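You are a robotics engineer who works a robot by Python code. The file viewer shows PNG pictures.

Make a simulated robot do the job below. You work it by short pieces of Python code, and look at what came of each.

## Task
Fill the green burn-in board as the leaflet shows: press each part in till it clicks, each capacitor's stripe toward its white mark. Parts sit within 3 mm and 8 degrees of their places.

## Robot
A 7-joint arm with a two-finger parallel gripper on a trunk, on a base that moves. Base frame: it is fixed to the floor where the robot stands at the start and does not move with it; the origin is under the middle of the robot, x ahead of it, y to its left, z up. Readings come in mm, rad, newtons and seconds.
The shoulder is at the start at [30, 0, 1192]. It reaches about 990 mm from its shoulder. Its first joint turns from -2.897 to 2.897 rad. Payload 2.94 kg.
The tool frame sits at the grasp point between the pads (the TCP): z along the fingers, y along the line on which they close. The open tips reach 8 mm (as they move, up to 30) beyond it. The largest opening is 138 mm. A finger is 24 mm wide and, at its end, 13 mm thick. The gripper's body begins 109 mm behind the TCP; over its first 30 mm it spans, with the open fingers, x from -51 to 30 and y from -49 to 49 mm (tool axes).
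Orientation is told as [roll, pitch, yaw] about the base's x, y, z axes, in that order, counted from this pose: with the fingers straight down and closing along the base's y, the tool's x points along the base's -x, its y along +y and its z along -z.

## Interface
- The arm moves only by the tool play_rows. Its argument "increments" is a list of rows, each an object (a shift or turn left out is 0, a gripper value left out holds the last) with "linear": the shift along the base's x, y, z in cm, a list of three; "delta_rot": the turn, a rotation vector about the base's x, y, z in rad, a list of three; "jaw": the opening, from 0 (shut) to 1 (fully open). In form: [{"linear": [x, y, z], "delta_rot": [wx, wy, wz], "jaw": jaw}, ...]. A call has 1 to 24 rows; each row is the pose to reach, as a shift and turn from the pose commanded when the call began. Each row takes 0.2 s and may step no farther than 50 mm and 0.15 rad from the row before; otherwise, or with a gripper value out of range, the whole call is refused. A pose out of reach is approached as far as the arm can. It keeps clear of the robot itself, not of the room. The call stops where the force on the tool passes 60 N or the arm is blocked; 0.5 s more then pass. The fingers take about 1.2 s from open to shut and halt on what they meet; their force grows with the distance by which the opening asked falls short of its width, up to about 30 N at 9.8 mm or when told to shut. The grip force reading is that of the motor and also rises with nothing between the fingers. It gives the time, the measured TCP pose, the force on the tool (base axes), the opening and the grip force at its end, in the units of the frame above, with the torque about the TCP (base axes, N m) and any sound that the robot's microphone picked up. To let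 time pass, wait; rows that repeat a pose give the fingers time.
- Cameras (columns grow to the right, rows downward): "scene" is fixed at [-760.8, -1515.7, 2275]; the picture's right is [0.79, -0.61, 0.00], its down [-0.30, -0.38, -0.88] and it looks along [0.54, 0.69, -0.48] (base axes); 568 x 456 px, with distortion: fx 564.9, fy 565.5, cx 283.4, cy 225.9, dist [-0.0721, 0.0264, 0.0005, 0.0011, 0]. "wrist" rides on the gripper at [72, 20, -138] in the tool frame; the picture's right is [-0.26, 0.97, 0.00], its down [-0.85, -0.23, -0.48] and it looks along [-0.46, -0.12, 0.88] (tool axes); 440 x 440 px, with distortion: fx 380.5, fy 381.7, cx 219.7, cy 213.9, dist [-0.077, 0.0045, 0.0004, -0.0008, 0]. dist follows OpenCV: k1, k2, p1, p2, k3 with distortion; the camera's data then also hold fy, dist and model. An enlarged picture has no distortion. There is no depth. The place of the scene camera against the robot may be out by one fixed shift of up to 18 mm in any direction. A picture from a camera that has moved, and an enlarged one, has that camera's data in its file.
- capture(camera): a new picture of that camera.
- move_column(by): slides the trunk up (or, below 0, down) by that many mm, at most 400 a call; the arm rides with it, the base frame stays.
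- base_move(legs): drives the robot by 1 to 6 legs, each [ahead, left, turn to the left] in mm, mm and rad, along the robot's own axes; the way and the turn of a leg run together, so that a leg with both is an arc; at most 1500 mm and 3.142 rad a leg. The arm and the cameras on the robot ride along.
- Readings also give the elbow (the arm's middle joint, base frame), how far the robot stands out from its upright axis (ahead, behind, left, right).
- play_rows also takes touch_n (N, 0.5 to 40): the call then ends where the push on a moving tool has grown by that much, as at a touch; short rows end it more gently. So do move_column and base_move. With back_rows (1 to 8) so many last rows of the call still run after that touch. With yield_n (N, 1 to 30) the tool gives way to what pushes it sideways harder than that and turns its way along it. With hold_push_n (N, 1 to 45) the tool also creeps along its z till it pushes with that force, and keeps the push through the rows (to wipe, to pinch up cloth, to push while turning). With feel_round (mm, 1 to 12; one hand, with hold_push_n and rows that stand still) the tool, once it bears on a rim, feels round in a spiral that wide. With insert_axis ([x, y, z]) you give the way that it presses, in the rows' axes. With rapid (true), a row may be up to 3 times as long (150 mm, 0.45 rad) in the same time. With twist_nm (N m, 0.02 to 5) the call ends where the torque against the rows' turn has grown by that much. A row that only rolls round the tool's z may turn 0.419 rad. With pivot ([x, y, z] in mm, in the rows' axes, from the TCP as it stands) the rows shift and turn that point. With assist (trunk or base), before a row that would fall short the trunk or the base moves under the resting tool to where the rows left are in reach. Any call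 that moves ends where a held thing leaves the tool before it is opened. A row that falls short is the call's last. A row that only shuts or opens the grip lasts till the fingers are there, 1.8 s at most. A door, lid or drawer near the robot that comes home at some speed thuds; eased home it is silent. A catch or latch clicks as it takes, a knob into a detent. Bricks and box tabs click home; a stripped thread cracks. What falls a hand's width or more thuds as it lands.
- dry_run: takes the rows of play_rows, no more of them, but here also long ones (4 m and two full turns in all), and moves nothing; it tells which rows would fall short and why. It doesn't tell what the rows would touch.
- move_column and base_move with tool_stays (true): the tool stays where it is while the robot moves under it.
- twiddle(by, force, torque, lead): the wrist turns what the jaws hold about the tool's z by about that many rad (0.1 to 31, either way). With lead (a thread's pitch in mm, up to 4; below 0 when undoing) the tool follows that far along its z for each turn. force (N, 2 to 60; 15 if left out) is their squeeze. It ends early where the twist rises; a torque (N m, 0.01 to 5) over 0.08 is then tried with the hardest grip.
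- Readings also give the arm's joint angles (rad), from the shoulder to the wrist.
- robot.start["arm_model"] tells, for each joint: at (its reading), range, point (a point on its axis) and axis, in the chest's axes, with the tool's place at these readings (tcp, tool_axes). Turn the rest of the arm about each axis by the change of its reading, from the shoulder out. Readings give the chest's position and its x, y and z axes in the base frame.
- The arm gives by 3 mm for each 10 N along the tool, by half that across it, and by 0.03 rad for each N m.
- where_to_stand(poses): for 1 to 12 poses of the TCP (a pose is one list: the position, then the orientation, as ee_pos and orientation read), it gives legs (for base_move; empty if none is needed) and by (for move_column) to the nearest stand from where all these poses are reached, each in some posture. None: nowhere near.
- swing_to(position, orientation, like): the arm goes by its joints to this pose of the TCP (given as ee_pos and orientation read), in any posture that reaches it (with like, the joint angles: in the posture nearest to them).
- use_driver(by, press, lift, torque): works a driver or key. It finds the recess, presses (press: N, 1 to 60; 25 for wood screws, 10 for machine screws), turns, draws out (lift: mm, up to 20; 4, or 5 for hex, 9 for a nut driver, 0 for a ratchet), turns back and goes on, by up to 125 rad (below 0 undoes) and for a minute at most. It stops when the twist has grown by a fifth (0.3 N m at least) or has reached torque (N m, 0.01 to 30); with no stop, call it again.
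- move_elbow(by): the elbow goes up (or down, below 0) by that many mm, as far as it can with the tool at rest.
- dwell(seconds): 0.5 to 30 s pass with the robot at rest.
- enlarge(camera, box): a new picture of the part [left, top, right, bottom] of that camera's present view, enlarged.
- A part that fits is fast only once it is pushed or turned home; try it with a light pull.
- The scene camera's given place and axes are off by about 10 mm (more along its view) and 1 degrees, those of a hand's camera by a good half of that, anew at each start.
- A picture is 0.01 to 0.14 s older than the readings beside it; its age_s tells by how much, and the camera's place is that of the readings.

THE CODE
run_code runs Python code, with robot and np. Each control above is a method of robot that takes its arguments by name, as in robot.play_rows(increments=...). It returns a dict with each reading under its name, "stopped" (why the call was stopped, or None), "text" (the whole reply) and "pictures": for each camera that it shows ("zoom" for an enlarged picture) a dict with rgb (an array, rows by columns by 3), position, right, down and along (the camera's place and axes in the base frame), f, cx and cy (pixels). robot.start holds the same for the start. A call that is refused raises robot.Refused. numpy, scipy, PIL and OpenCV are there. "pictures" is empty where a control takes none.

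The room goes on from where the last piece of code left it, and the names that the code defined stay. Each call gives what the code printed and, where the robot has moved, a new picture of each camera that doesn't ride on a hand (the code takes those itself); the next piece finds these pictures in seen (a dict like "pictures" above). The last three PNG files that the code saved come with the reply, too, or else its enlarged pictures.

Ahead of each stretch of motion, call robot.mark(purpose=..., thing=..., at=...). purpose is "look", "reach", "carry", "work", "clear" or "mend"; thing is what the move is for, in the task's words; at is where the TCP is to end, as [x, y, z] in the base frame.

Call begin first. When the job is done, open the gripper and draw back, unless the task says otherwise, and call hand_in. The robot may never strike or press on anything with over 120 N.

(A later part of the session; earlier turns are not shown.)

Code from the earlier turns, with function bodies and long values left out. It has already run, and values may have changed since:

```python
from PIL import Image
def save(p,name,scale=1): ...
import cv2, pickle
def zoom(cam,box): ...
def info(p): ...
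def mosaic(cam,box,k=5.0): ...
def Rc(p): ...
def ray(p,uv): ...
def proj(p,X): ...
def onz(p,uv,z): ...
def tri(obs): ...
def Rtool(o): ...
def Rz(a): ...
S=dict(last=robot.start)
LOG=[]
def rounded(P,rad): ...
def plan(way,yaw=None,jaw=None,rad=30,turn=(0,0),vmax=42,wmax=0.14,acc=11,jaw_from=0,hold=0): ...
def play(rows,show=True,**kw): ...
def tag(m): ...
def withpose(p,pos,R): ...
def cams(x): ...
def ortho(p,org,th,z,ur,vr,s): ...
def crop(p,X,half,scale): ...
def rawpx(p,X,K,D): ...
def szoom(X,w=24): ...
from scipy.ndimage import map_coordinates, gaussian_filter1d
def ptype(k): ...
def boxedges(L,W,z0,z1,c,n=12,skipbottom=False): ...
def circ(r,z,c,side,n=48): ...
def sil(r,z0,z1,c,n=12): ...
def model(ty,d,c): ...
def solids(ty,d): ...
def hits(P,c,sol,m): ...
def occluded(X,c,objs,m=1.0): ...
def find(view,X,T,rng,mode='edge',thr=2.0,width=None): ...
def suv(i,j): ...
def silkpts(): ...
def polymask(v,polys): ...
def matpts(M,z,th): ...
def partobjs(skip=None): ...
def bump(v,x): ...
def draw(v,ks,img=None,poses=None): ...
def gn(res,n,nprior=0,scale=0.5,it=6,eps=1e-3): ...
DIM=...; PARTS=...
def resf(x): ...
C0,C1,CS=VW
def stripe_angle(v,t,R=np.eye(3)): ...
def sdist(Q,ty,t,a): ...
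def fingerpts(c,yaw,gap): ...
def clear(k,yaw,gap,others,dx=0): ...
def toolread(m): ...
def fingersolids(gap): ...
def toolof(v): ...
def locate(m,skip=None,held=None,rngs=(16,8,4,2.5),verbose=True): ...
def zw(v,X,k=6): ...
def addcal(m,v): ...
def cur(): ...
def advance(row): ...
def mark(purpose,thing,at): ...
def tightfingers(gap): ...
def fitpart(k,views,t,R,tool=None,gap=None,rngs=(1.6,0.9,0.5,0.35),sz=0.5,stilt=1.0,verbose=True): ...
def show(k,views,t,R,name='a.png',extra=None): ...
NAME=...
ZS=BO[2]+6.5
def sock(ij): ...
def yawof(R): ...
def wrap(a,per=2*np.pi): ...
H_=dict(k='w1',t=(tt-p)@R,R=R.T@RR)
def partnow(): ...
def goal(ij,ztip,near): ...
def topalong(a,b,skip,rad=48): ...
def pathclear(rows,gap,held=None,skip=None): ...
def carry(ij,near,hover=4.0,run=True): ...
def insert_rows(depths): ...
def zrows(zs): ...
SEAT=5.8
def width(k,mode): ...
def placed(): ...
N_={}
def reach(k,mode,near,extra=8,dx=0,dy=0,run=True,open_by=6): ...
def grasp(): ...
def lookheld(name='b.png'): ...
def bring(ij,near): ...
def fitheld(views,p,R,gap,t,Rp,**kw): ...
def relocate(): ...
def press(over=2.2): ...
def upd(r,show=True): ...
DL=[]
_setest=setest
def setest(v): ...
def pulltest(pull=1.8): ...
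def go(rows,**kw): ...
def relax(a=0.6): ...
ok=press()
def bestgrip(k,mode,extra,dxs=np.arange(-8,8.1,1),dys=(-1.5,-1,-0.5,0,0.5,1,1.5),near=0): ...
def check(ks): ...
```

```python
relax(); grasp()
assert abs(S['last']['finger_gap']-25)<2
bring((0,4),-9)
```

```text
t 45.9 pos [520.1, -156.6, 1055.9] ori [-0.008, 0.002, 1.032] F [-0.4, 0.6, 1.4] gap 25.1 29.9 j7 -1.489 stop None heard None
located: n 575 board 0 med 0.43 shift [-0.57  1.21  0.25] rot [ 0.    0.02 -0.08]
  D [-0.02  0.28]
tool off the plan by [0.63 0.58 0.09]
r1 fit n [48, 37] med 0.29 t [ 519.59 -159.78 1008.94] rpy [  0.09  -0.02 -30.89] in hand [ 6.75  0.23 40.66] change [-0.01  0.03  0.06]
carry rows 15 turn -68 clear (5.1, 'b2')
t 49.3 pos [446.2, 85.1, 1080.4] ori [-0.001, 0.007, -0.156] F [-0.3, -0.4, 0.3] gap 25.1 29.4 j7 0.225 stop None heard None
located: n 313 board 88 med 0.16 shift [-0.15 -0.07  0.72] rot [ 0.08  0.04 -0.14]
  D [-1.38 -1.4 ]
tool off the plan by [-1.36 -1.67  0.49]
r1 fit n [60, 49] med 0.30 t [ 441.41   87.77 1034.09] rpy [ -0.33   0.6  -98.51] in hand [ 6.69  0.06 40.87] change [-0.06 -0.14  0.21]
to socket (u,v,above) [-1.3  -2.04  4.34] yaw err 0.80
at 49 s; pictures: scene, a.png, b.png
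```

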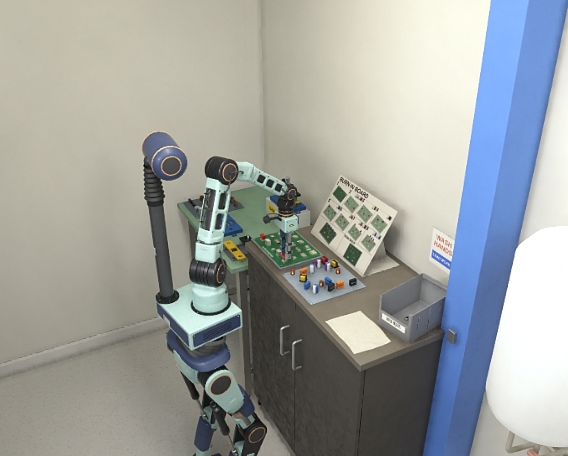

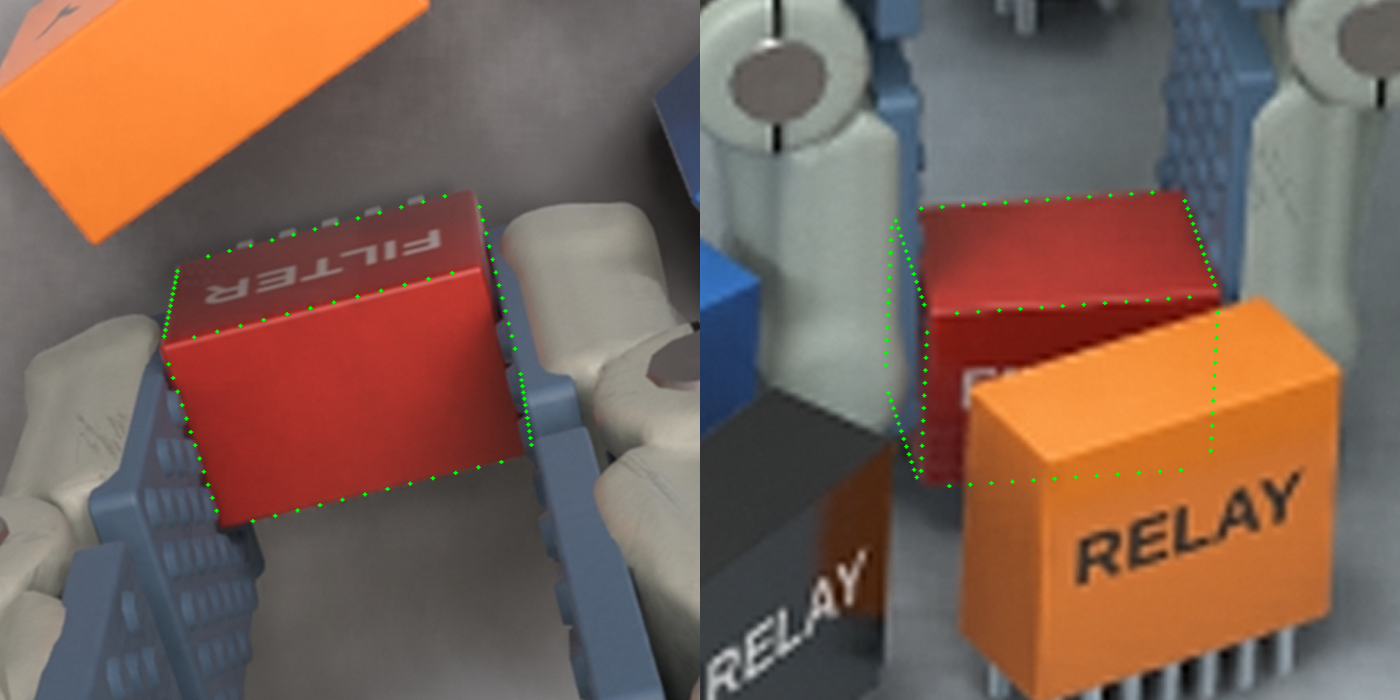

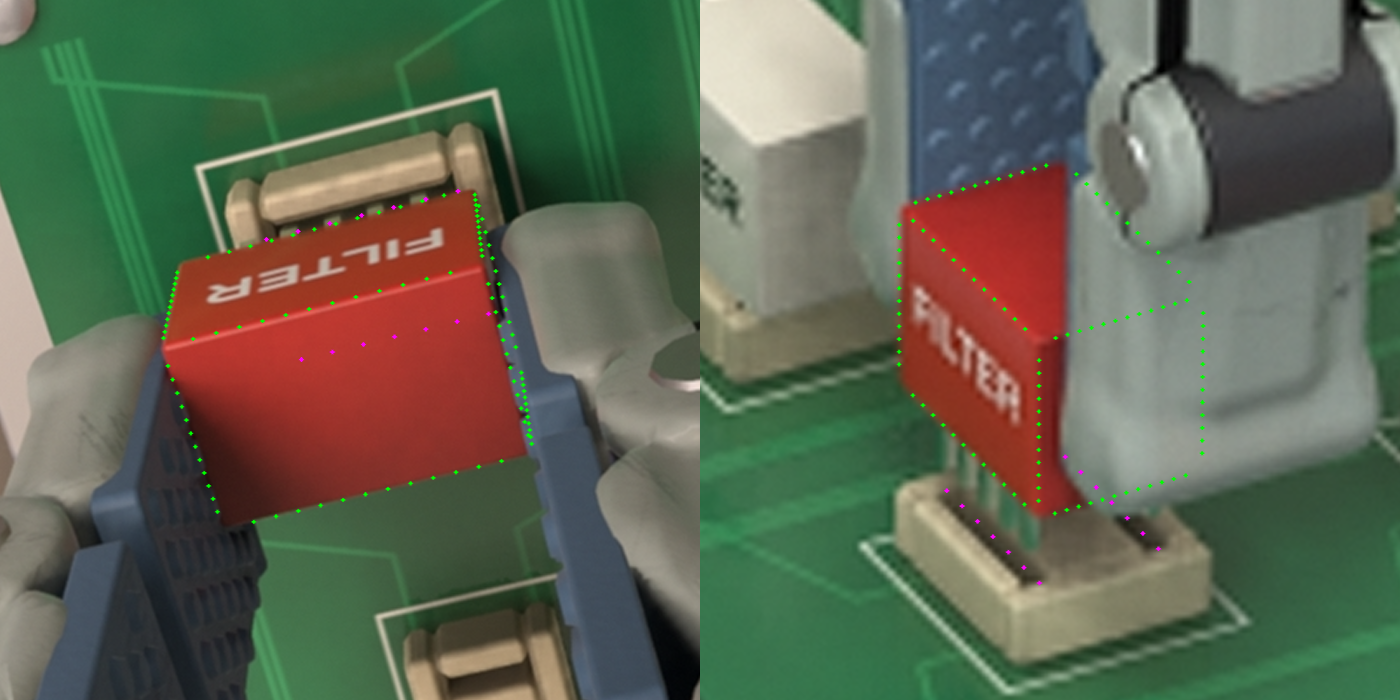

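```python
relax(); ok=press(); print(ok)
def pinyaw(v,t,ty,lo=-130,hi=-70,R=np.eye(3)):
    A,B=(3.3,4.25) if ty=='ind' else (4.3,5.0); g=v['rgb'].astype(np.float32).mean(2); out=[]; angs=np.arange(lo,hi,0.5)
    side=np.cross([0,0,1.],t-v['position']); side/=np.linalg.norm(side)
    for an in angs:
        X=np.array([[a,b,z] for a in(-A,0,A) for b in(-B,B) for z in np.arange(0.4,5.5,0.3)])@Rz(np.radians(an)).T@R.T+t
        X=X[~occluded(X,v['position'],[(t,R,solids(ty,DIM[ty]))],0.35)]
        f=lambda Y: map_coordinates(g,proj(v,Y)[:,::-1].T,order=1)
        out.append((f(X)-0.5*(f(X+side*1.0)+f(X-side*1.0))).mean())
    return angs[np.argmax(gaussian_filter1d(out,2))],max(out)
def pinpts(t,R,ty):
    A,B=(3.3,4.25) if ty=='ind' else (4.3,5.0); return np.array([[a,b,0] for a in(-A,0,A) for b in(-B,B)])@R.T+t
ims=[]
for k in ('pc1','pc2','bc1','bc2','ind1','ind2','ind3'):
    t,a=PARTS[k]; g=szoom(t+[0,0,10],38); ty=ptype(k); c=np.degrees(a) if ty=='cap' else -100
    t2,_=fitpart(k,[g],t,Rz(a),sz=0.02,stilt=0.05,verbose=False)
    an,sc=pinyaw(g,t2,ty,c-30,c+30); print(k,t2-t,an,sc,pinyaw(CS,t,ty,c-30,c+30)[0],np.degrees(a))
    if ty=='ind':
        PARTS[k][1]=np.radians(an); cc=crop(g,t+[0,0,5],40,7); im=cc['rgb'].copy()
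        for u in proj(cc,pinpts(t2,Rz(np.radians(an)),ty)): cv2.circle(im,(int(u[0]),int(u[1])),4,(255,0,255),-1)
        ims.append(im)
Image.fromarray(np.hstack(ims)).save('a.png')
for k in ('ind1','ind2','ind3'):
    print(k,[(y,clear(k,np.radians(y),26,[o for o in PARTS if o!='r1'])) for y in range(-60,91,15)])
```

```text
t 51.1 pos [447.7, 86.0, 1071.1] ori [-0.004, -0.001, -0.174] F [2.5, 3.2, 8.1] gap 25.1 29.9 j7 0.246 stop None heard snap
part to socket (u,v,above) [ 0.16  0.08 -5.63] n 269
t 51.6 pos [447.7, 86.1, 1071.1] ori [-0.004, -0.001, -0.174] F [1.9, 1.7, -7.1] gap 25.1 30.2 j7 0.25 stop None heard pop
part to socket (u,v,above) [ 0.17  0.08 -5.63] n 270
True
pc1 [-0.12 -0.22 -0.  ] -98.75 53.029285 -99.25 -99.25000000000001
pc2 [-0.13 -0.3  -0.  ] -90.75 48.931713 -92.25 -90.75
bc1 [-0.09 -0.27 -0.  ] -131.75 78.8442 -131.75 -131.75
bc2 [-0.01  0.02 -0.  ] -174.25 38.560917 -175.25 -174.25
ind1 [-0.06 -0.15  0.  ] -97.0 40.05845 -97.5 3.430744484308998
ind2 [0.05 0.01 0.  ] -101.0 40.369884 -99.5 28.178020964211974
ind3 [0.07 0.04 0.  ] -101.5 37.32754 -101.0 9.534415392779334
ind1 [(-60, (19.8, 'or1')), (-45, (19.6, 'or1')), (-30, (15.5, 'or1')), (-15, (11.5, 'or1')), (0, (6.0, 'or1')), (15, (1.6, 'or1')), (30, (3.5, 'or1')), (45, (3.5, 'or1')), (60, (1.5, 'or1')), (75, (5.4, 'or1')), (90, (11.7, 'or1'))]
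ind2 [(-60, (7.7, 'yx1')), (-45, (4.7, 'yx1')), (-30, (6.4, 'yx1')), (-15, (7.1, 'yx1')), (0, (5.4, 'yx1')), (15, (6.2, 'yx1')), (30, (10.8, 'pc2')), (45, (8.5, 'pc2')), (60, (9.7, 'pc2')), (75, (14.6, 'pc2')), (90, (18.4, 'yx1'))]
ind3 [(-60, (-4.0, 'b2')), (-45, (-0.2, 'b2')), (-30, (3.8, 'b2')), (-15, (7.7, 'b2')), (0, (8.8, 'b2')), (15, (2.5, 'b2')), (30, (-2.5, 'b2')), (45, (-6.0, 'b2')), (60, (-5.9, 'b2')), (75, (-5.7, 'b2')), (90, (-5.1, 'b2'))]
at 52 s; pictures: scene, a.png
```

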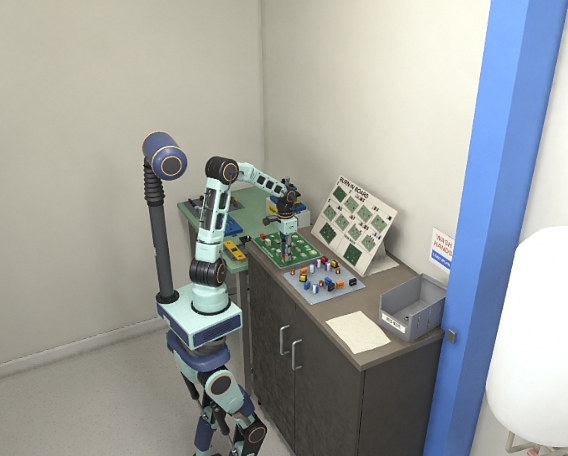

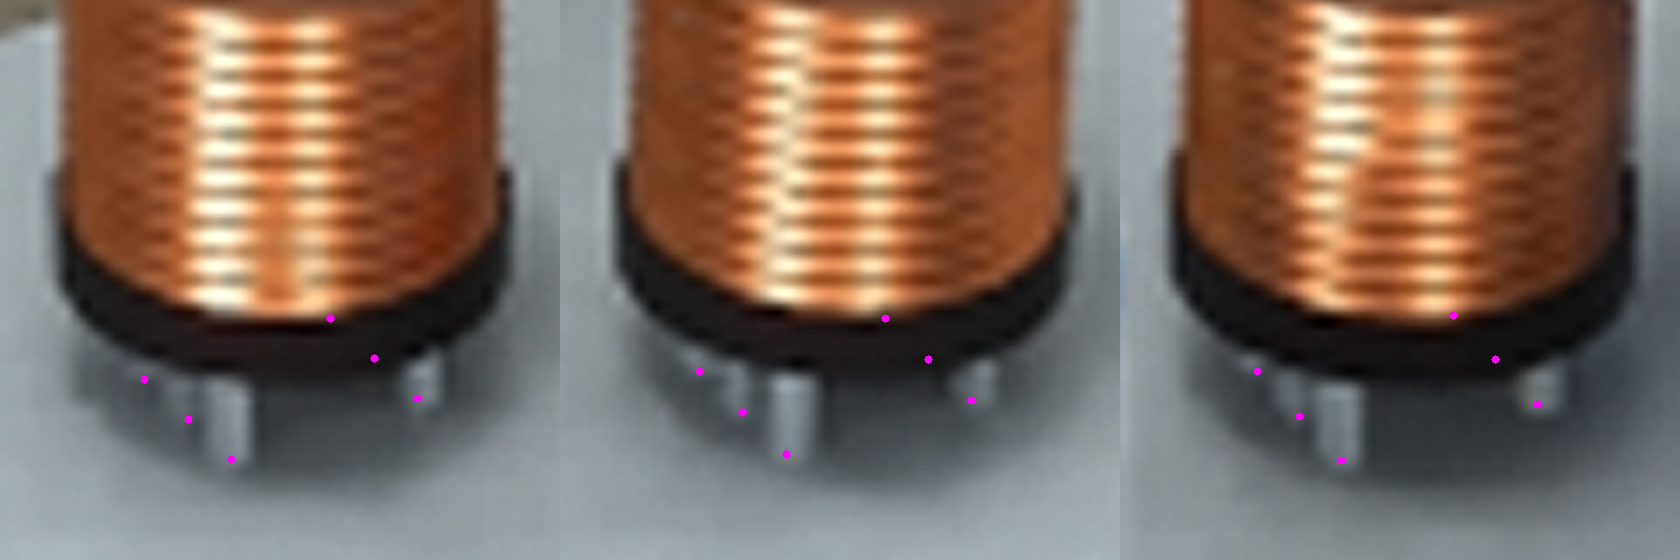

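```python
print(LOG[-1]['text'])
r=upd(robot.dwell(seconds=0.5)); print(r['text'])
v,d=relocate(); p,R=toolof(v); t=p+R@H_['t']; show('r1',[zw(v,t+[0,0,15],3.5),szoom(t+[0,0,12],38)],t,R@H_['R'],'b.png')
```

```text
t: 51.6
ee_pos: [447.7, 86.1, 1071.1]
orientation: [-0.004, -0.001, -0.174]
ft_force: [1.9, 1.7, -7.1]
torque: [-0.19, -0.01, 0.0]
finger_gap: 25.1
grasp_force: 30.2
joint angles: [-0.579, 0.29, -0.431, 1.963, 0.147, 0.916, 0.25]
elbow: [149.5, 59.9, 1529.0]
joints allow a turn about the tool's z of: [3.491, -3.491]
trunk travel left (down, up): [-413.0, 40.0]
robot x, y, heading: [0.2, 0.3, 0.003]
stands out: [500.0, 283.0, 283.0, 283.0]
chest position: [-0.4, 0.1, 1192.8]
chest axes: [[1.0, 0.0, -0.0008], [0.0, 1.0, -0.0005], [0.0008, 0.0005, 1.0]]
heard: pop
t 52.1 pos [446.2, 85.2, 1073.8] ori [0.002, -0.004, -0.174] F [1.2, 0.9, 0.3] gap 25.1 29.7 j7 0.243 stop None heard None
t: 52.1
ee_pos: [446.2, 85.2, 1073.8]
orientation: [0.002, -0.004, -0.174]
ft_force: [1.2, 0.9, 0.3]
mean force: [1.24, 1.23, 0.05]
torque: [0.01, -0.05, 0.0]
finger_gap: 25.1
grasp_force: 29.7
joint angles: [-0.576, 0.283, -0.431, 1.965, 0.15, 0.918, 0.243]
elbow: [142.7, 60.5, 1528.5]
trunk travel left (down, up): [-413.0, 40.0]
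robot x, y, heading: [0.2, 0.3, 0.003]
stands out: [500.0, 283.0, 283.0, 283.0]
chest position: [-0.2, -0.3, 1193.8]
chest axes: [[1.0, 0.0, -0.0001], [0.0, 1.0, -0.0001], [0.0001, 0.0001, 1.0]]
part to socket (u,v,above) [-0.1  -0.3  -2.71] n 285
at 52 s; pictures: scene, b.png
```

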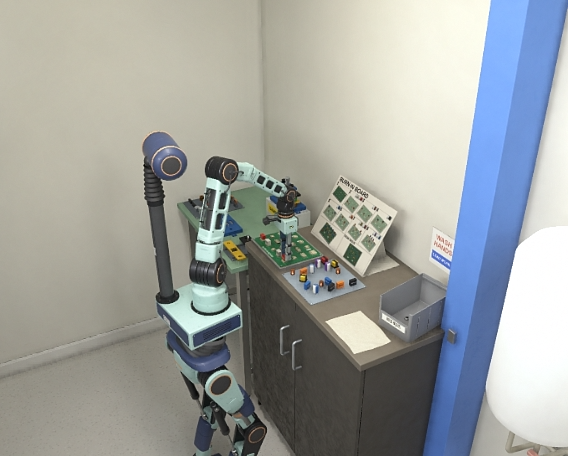

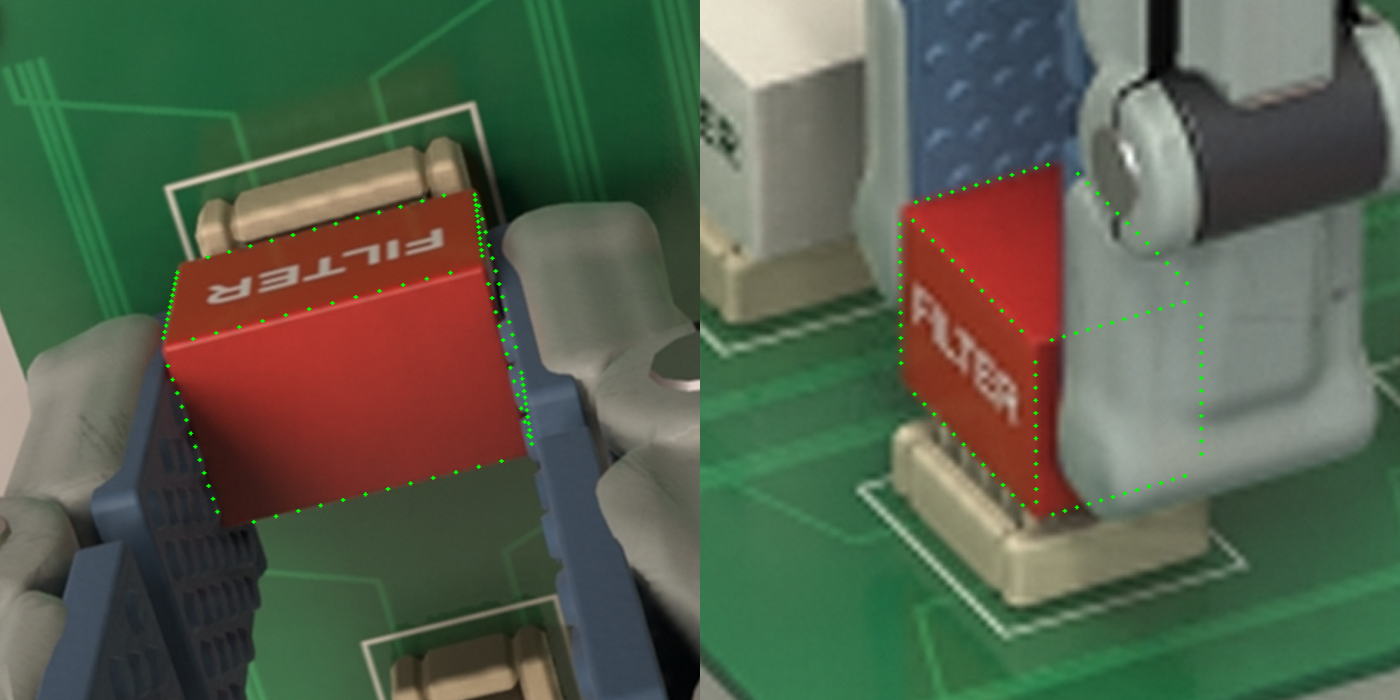

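```python
print([(l['t'],l['heard']) for l in LOG if l.get('heard')])
def pulltest(v,pull=1.0):
    fz=S['last']['ft_force'][2]; zc=toolof(v)[0][2]
    up=pull+(fz*0.35 if S['last']['stopped'] else 0.5*(zc-cur()[0][2])+0.5*fz*0.35)
    r=go(zrows([up*0.6,up])); v,d=relocate(); F=np.array(r['ft_force'])
    p,o=cur(); p[2]=toolof(v)[0][2]-F[2]*0.35; S['est']=(p,o)
    return bool(d[2]<-4.8 and F[2]<-1.2 and not r.get('heard'))
def press(over=2.2,first=(-2.4,-1.1),purpose='work'):
    k=H_['k']; mark(purpose,NAME[k],goal(H_['ij'],ZS-SEAT,cur()[1][2])[0])
    r=go(insert_rows(list(first)+[0.2,2.2,4.4,6.4,SEAT+over]),touch_n=14); heard=r.get('heard')
    v,d=relocate(); p,R=toolof(v)
    if heard!='snap' or d[2]>-4.8:
        _setest(v); t=p+R@H_['t']; show(k,[zw(v,t+[0,0,15],3.5),szoom(t+[0,0,12],38)],t,R@H_['R'],'b.png'); return False
    mark('work',NAME[k],p); return pulltest(v)
p_,o_=cur(); p_[2]=p[2]; S['est']=(p_+[-0.2,-0.35,0],o_); S['D']=S['D']+[-0.2,-0.35,0]
ok=press(first=(0,-2.0,-1.1),purpose='mend'); print(ok)
if ok: reach('ind3','free',-9)
```

```text
[(12.5, 'snap'), (26.6, 'snap'), (38.7, 'snap'), (51.1, 'snap'), (51.6, 'pop')]
t 53.9 pos [447.6, 86.3, 1071.5] ori [0.001, -0.005, -0.176] F [-0.4, 1.7, 6.8] gap 25.1 29.9 j7 0.244 stop None heard snap
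part to socket (u,v,above) [ 0.18  0.12 -5.63] n 268
t 54.4 pos [447.7, 86.3, 1071.5] ori [-0.001, -0.005, -0.176] F [0.3, 1.3, 0.2] gap 25.1 29.5 j7 0.246 stop None heard None
part to socket (u,v,above) [ 0.18  0.12 -5.63] n 267
False
at 54 s; pictures: scene, 534_zoom.png, 535_zoom.png, 536_zoom.png
```

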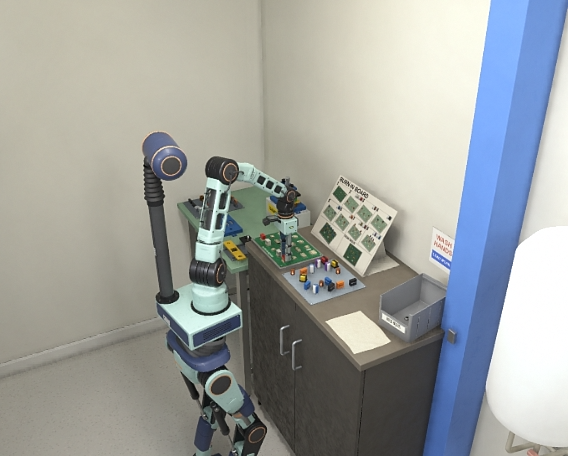

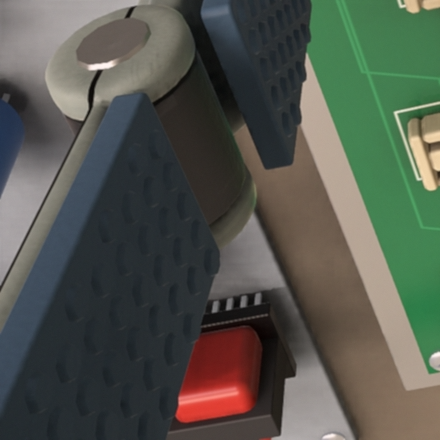

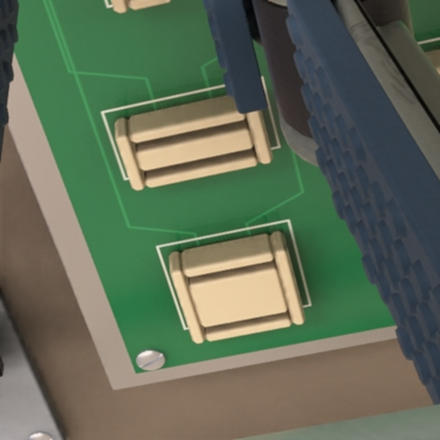

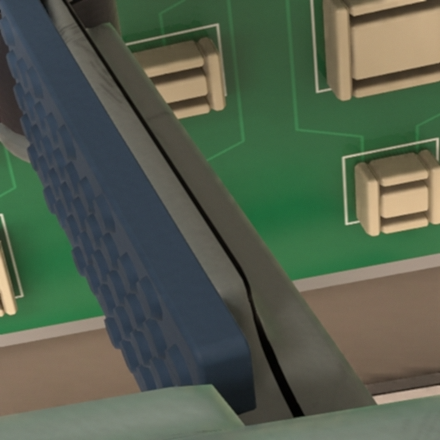

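```python
def pulltest(v=None):
    fz=S['last']['ft_force'][2]; u0=max(0,fz)*0.33
    zs=([u0*0.6] if u0>1 else [])+[u0+0.2+0.4*i for i in range(8)]
    r=go(zrows(zs),touch_n=float(max(fz,-0.5)+2.4)); v,d=relocate(); F=np.array(r['ft_force'])
    p,o=cur(); p[2]=toolof(v)[0][2]-F[2]*0.3; S['est']=(p,o)
    p,R=toolof(v); t=p+R@H_['t']; g=szoom(t+[0,0,12],38); save(g,'a.png')
    return bool(d[2]<-4.8 and r['stopped'] and not r.get('heard'))
ok=pulltest(); print(ok)
if ok: reach('ind3','free',-9)
```

```text
t 55.4 pos [447.6, 86.3, 1071.5] ori [0.001, -0.005, -0.176] F [-0.2, 1.2, -0.5] gap 24.7 29.4 j7 0.246 stop stopped in row 2: the force on the tool changed by as much as was asked; the commanded pose now lies on the row's line, as far along as the tool got heard None
part to socket (u,v,above) [ 0.18  0.12 -5.63] n 269
True
reach rows 12 turn 1 clear (8.6, 'ind3') (2.4, 'r1') grip clear (9.3, 'b2')
t 58.9 pos [455.3, -133.4, 1077.5] ori [0.002, -0.001, -0.164] F [1.0, 0.3, 0.7] gap 25.7 0.1 j7 -0.33 stop None heard None
located: n 627 board 0 med 0.38 shift [-0.59  0.19 -0.32] rot [ 0.09 -0.06 -0.07]
  D [-0.47 -0.79]
tool off the plan by [0.85 0.18 0.32]
at 59 s; pictures: scene, a.png, c.png
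```

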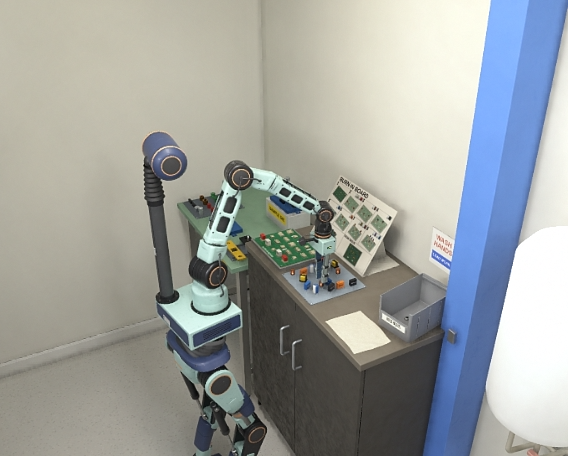

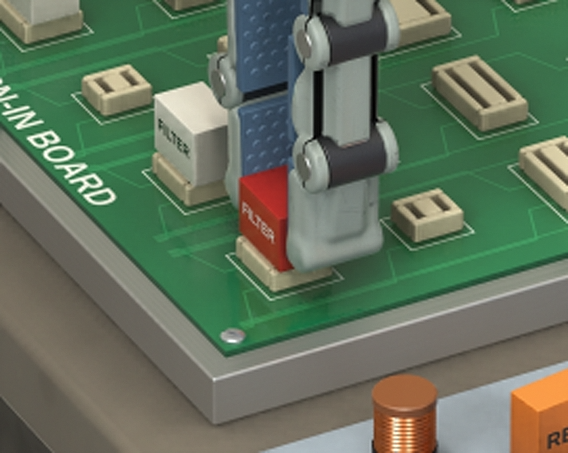

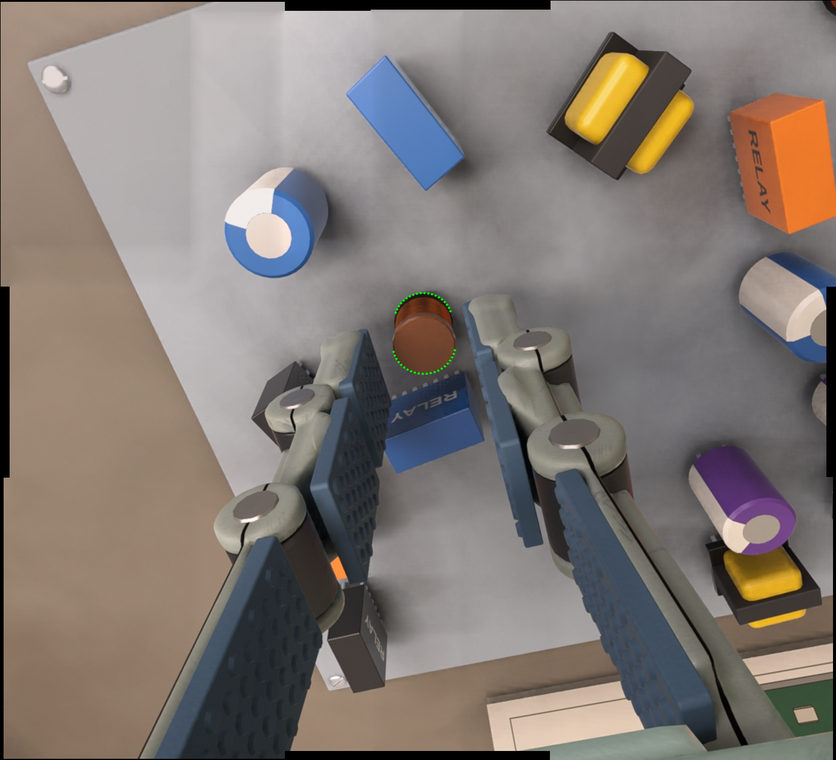

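```python
relax(); grasp()
def pincheck(name='c.png'):
    k=H_['k']; t,R=partnow(); g=H_['views'][1]; cc=crop(g,t+[0,0,5],50,7); im=cc['rgb'].copy()
    for u in proj(cc,pinpts(t,R,ptype(k))): cv2.circle(im,(int(u[0]),int(u[1])),4,(255,0,255),-1)
    Image.fromarray(im).save(name)
pincheck()
```

```text
t 60.5 pos [453.6, -135.3, 1054.5] ori [-0.006, 0.002, -0.146] F [-0.7, 0.8, -0.3] gap 17.4 30.1 j7 -0.36 stop None heard None
located: n 411 board 0 med 0.44 shift [-0.14  0.23 -0.23] rot [ 0.04  0.01 -0.05]
  D [-1.39 -1.39]
tool off the plan by [-0.9  -1.02 -1.16]
ind3 fit n [25, 3] med 0.19 t [ 456.64 -132.71 1009.  ] rpy [   0.24    0.01 -101.5 ] in hand [-0.85  0.19 39.34] change [-0.06 -0.01  0.01]
at 61 s; pictures: scene, a.png, c.png
```

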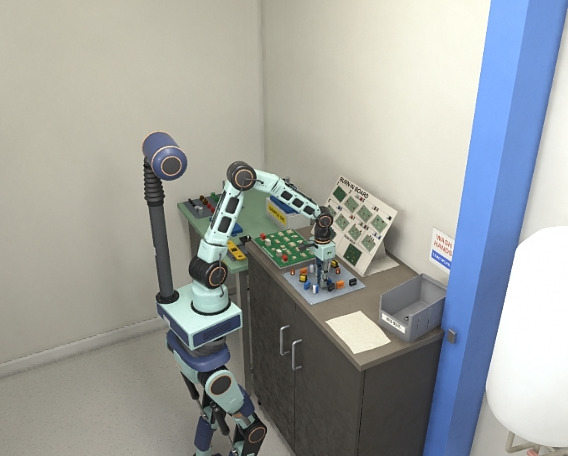

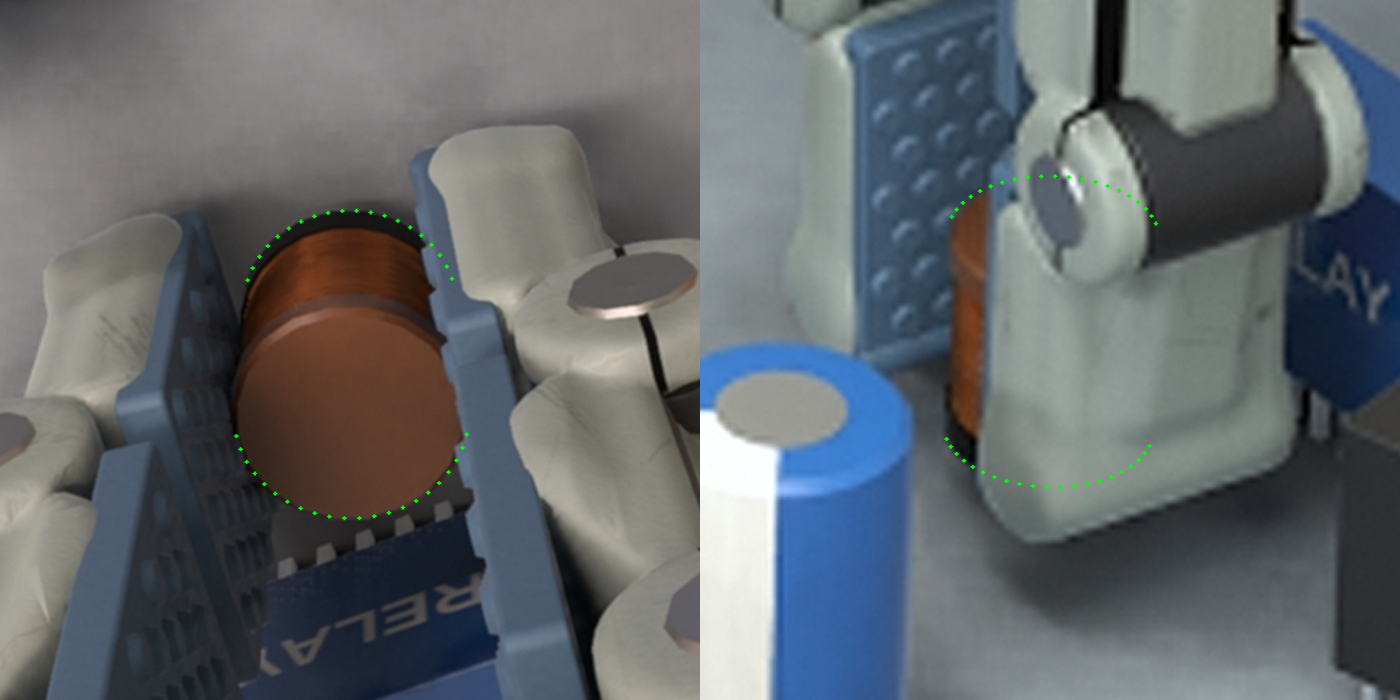

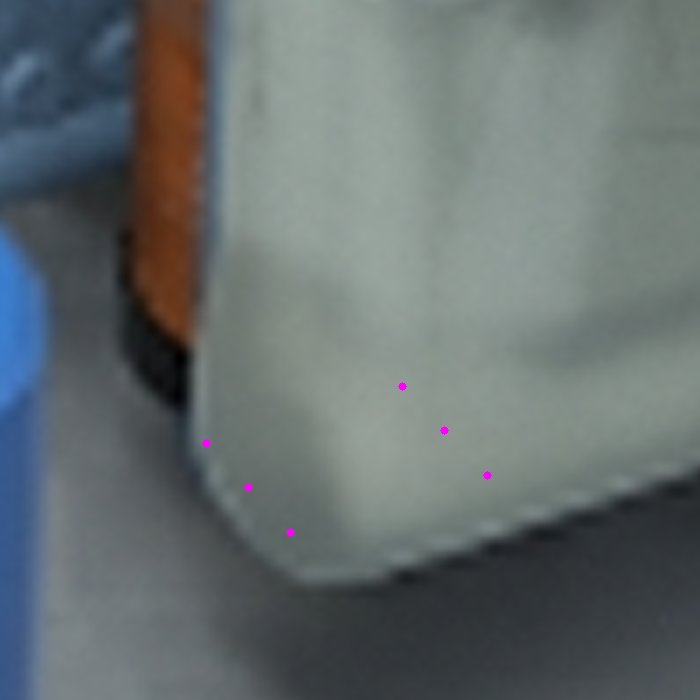

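```python
def facets(v,t,R,tool,gap):
    P,T,vis=circ(DIM['ind'][0],DIM['ind'][3]-0.3,(v['position']-t)@R,'far',n=720); X=P@R.T+t; pm=v['f']/np.linalg.norm(v['position']-t)
    m,n,ok=find(v,X,T@R.T,0.45*pm,thr=1); ok&=vis&~occluded(X,v['position'],[(*tool,tightfingers(gap))],0.8)
    d=ray(v,m[ok])@R; o=(v['position']-t)@R; Q=o+d*((P[0,2]-o[2])/d[:,2])[:,None]; a=np.arctan2(Q[:,1],Q[:,0]); r=np.hypot(Q[:,0],Q[:,1]); out=[]
    for N in (16,18,20,22,24,28,32):
        A=np.c_[np.cos(N*a),np.sin(N*a),np.ones(len(a)),np.cos(a),np.sin(a),np.cos(2*a),np.sin(2*a)]; c=np.linalg.lstsq(A,r,rcond=None)[0]
        out.append((round(float(np.hypot(c[0],c[1])),3),N,round(float(np.degrees(np.arctan2(c[1],c[0])/N)),1)))
    return sorted(out)[::-1][:2]
def facetcheck():
    k=H_['k']; print('facets before',facets(N_['v'],PARTS[k][0],Rz(PARTS[k][1]),toolof(N_['v']),N_['gap']),'now',facets(H_['views'][0],*partnow(),toolof(H_['v']),17.4))
facetcheck()
```

```text
facets before [(0.038, 20, -2.0), (0.023, 22, 6.6)] now [(0.049, 22, 5.1), (0.043, 20, -1.9)]
at 61 s; pictures: none, as the robot has not moved
```

```python
H_['R']=H_['R']@Rz(np.radians(-1))
bring((1,0),-9)
```

```text
carry rows 17 turn 3 clear (8.9, 'b2')
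t 64.2 pos [518.1, 286.1, 1079.0] ori [-0.005, -0.004, -0.093] F [-0.6, 0.1, 0.2] gap 17.1 29.6 j7 0.487 stop None heard None
located: n 125 board 125 med 0.05 shift [-1.16  0.2   0.24] rot [ 0.03 -0.   -0.03]
  D [-2.33 -0.55]
tool off the plan by [-0.94  0.84 -0.11]
ind3 fit n [25, 1] med 0.20 t [ 521.3   288.05 1033.66] rpy [  0.59   0.05 -99.52] in hand [-0.87  0.18 39.33] change [-0.01 -0.02 -0.01]
to socket (u,v,above) [-0.87  0.52  3.91] yaw err -0.21
at 64 s; pictures: scene, b.png
```

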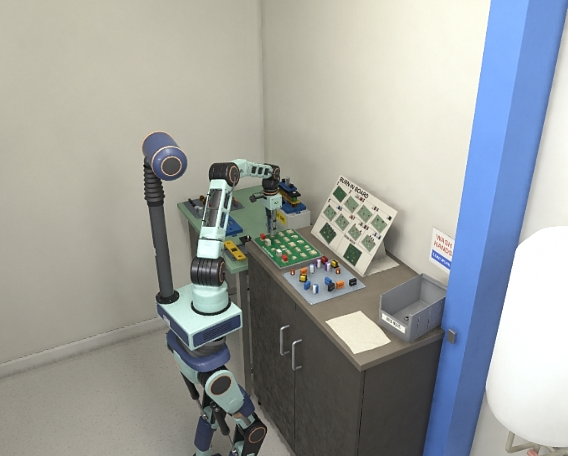

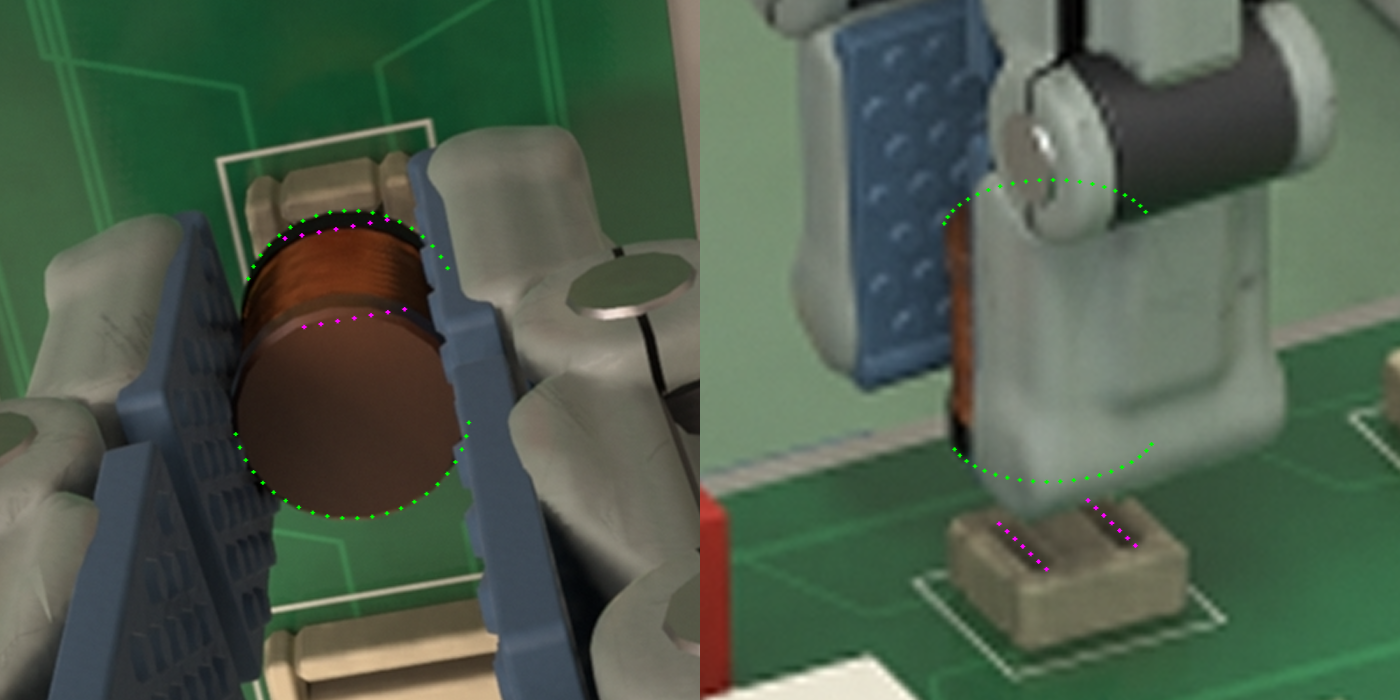

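```python
relax(0.5); ok=press(); print(ok)
if ok: reach('ind2','free',-12)
```

```text
t 66.1 pos [520.0, 285.6, 1069.9] ori [0.001, 0.002, -0.093] F [1.6, 2.2, 2.8] gap 17.1 29.9 j7 0.475 stop None heard snap
part to socket (u,v,above) [ 0.07  0.21 -5.66] n 114
t 67.9 pos [520.1, 285.7, 1069.9] ori [-0.001, 0.003, -0.092] F [-0.1, 1.0, -3.9] gap 17.1 30.2 j7 0.476 stop None heard None
part to socket (u,v,above) [ 0.04  0.2  -5.68] n 124
False
at 68 s; pictures: scene, a.png
```

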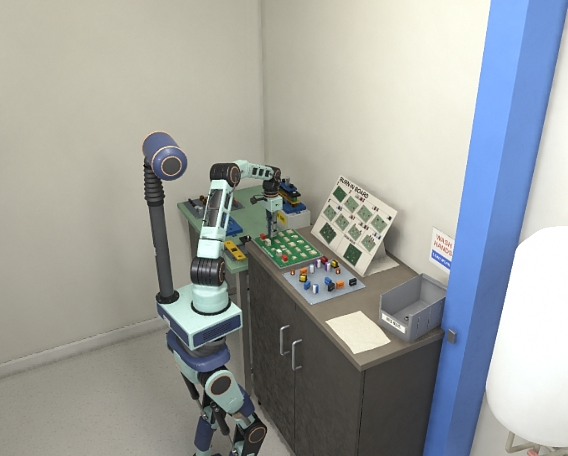

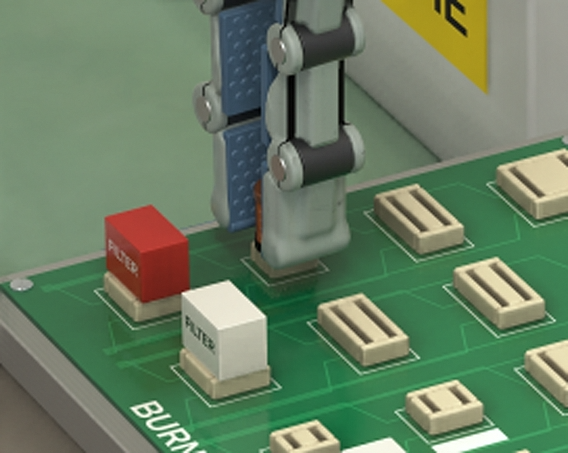

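```python
def pulltest(v=None):
    fz=S['last']['ft_force'][2]; u0=max(0,fz)*0.33
    zs=([u0*0.6] if u0>1 else [])+[u0+0.2+0.45*i for i in range(6)]
    r=go(zrows(zs),touch_n=2.5); v,d=relocate(); F=np.array(r['ft_force']); print('pull rows',np.round(zs,1))
    p,o=cur(); p[2]=toolof(v)[0][2]-F[2]*0.3; S['est']=(p,o)
    p,R=toolof(v); t=p+R@H_['t']; g=szoom(t+[0,0,12],38); save(g,'a.png')
    return bool(d[2]<-4.8 and (r['stopped'] or F[2]<-1.8) and not r.get('heard'))
def fetch(k,mode,near,ij,near2,**kw):
    n=len(LOG); reach(k,mode,near,**kw); assert not any(l.get('heard') for l in LOG[n:])
    relax(0.5); grasp(); assert abs(S['last']['finger_gap']-width(k,mode))<2.5
    if ptype(k)=='ind': facetcheck()
    bring(ij,near2)
fetch('ind2','free',-12,(0,2),-9)
```

```text
reach rows 16 turn -7 clear (7.1, 'ind2') (2.2, 'ind3') grip clear (7.3, 'yx1')
t 72.6 pos [567.4, -107.7, 1077.8] ori [0.004, 0.001, -0.205] F [0.0, -0.5, -0.9] gap 26.3 0.1 j7 -0.187 stop None heard None
located: n 756 board 0 med 0.42 shift [0.74 0.82 0.09] rot [ 0.11  0.03 -0.01]
  D [-0.5  -0.96]
tool off the plan by [ 1.27 -0.63  0.07]
t 74.3 pos [565.9, -107.8, 1057.6] ori [-0.002, -0.001, -0.212] F [-0.9, -0.3, 0.3] gap 17.7 29.6 j7 -0.185 stop None heard None
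located: n 641 board 0 med 0.44 shift [ 0.36 -0.59 -0.43] rot [ 0.11  0.05 -0.08]
  D [-1.37 -2.11]
tool off the plan by [-0.86 -1.58  1.36]
ind2 fit n [25, 3] med 0.25 t [ 569.79 -105.73 1008.99] rpy [  -0.04    0.01 -101.  ] in hand [-0.7   0.22 41.87] change [-0.19  0.02  0.01]
facets before [(0.023, 20, -0.5), (0.004, 16, -10.5)] now [(0.045, 20, -0.1), (0.036, 22, 5.4)]
carry rows 15 turn 2 clear (13.1, 'yx1')
t 77.8 pos [456.8, 189.3, 1081.2] ori [-0.003, 0.001, -0.181] F [1.1, -0.3, -0.4] gap 17.7 29.7 j7 0.483 stop None heard None
located: n 149 board 120 med 0.07 shift [-1.07  0.77  0.4 ] rot [ 0.01 -0.06 -0.03]
  D [-2.73 -1.62]
tool off the plan by [-1.36  0.49 -0.19]
ind2 fit n [25, 0] med 0.22 t [ 458.5   192.61 1033.54] rpy [  0.08  -0.07 -99.17] in hand [-0.72  0.23 41.88] change [-0.01  0.03  0.01]
to socket (u,v,above) [-1.4   0.17  3.79] yaw err 0.14
at 78 s; pictures: scene, c.png, a.png, b.png
```

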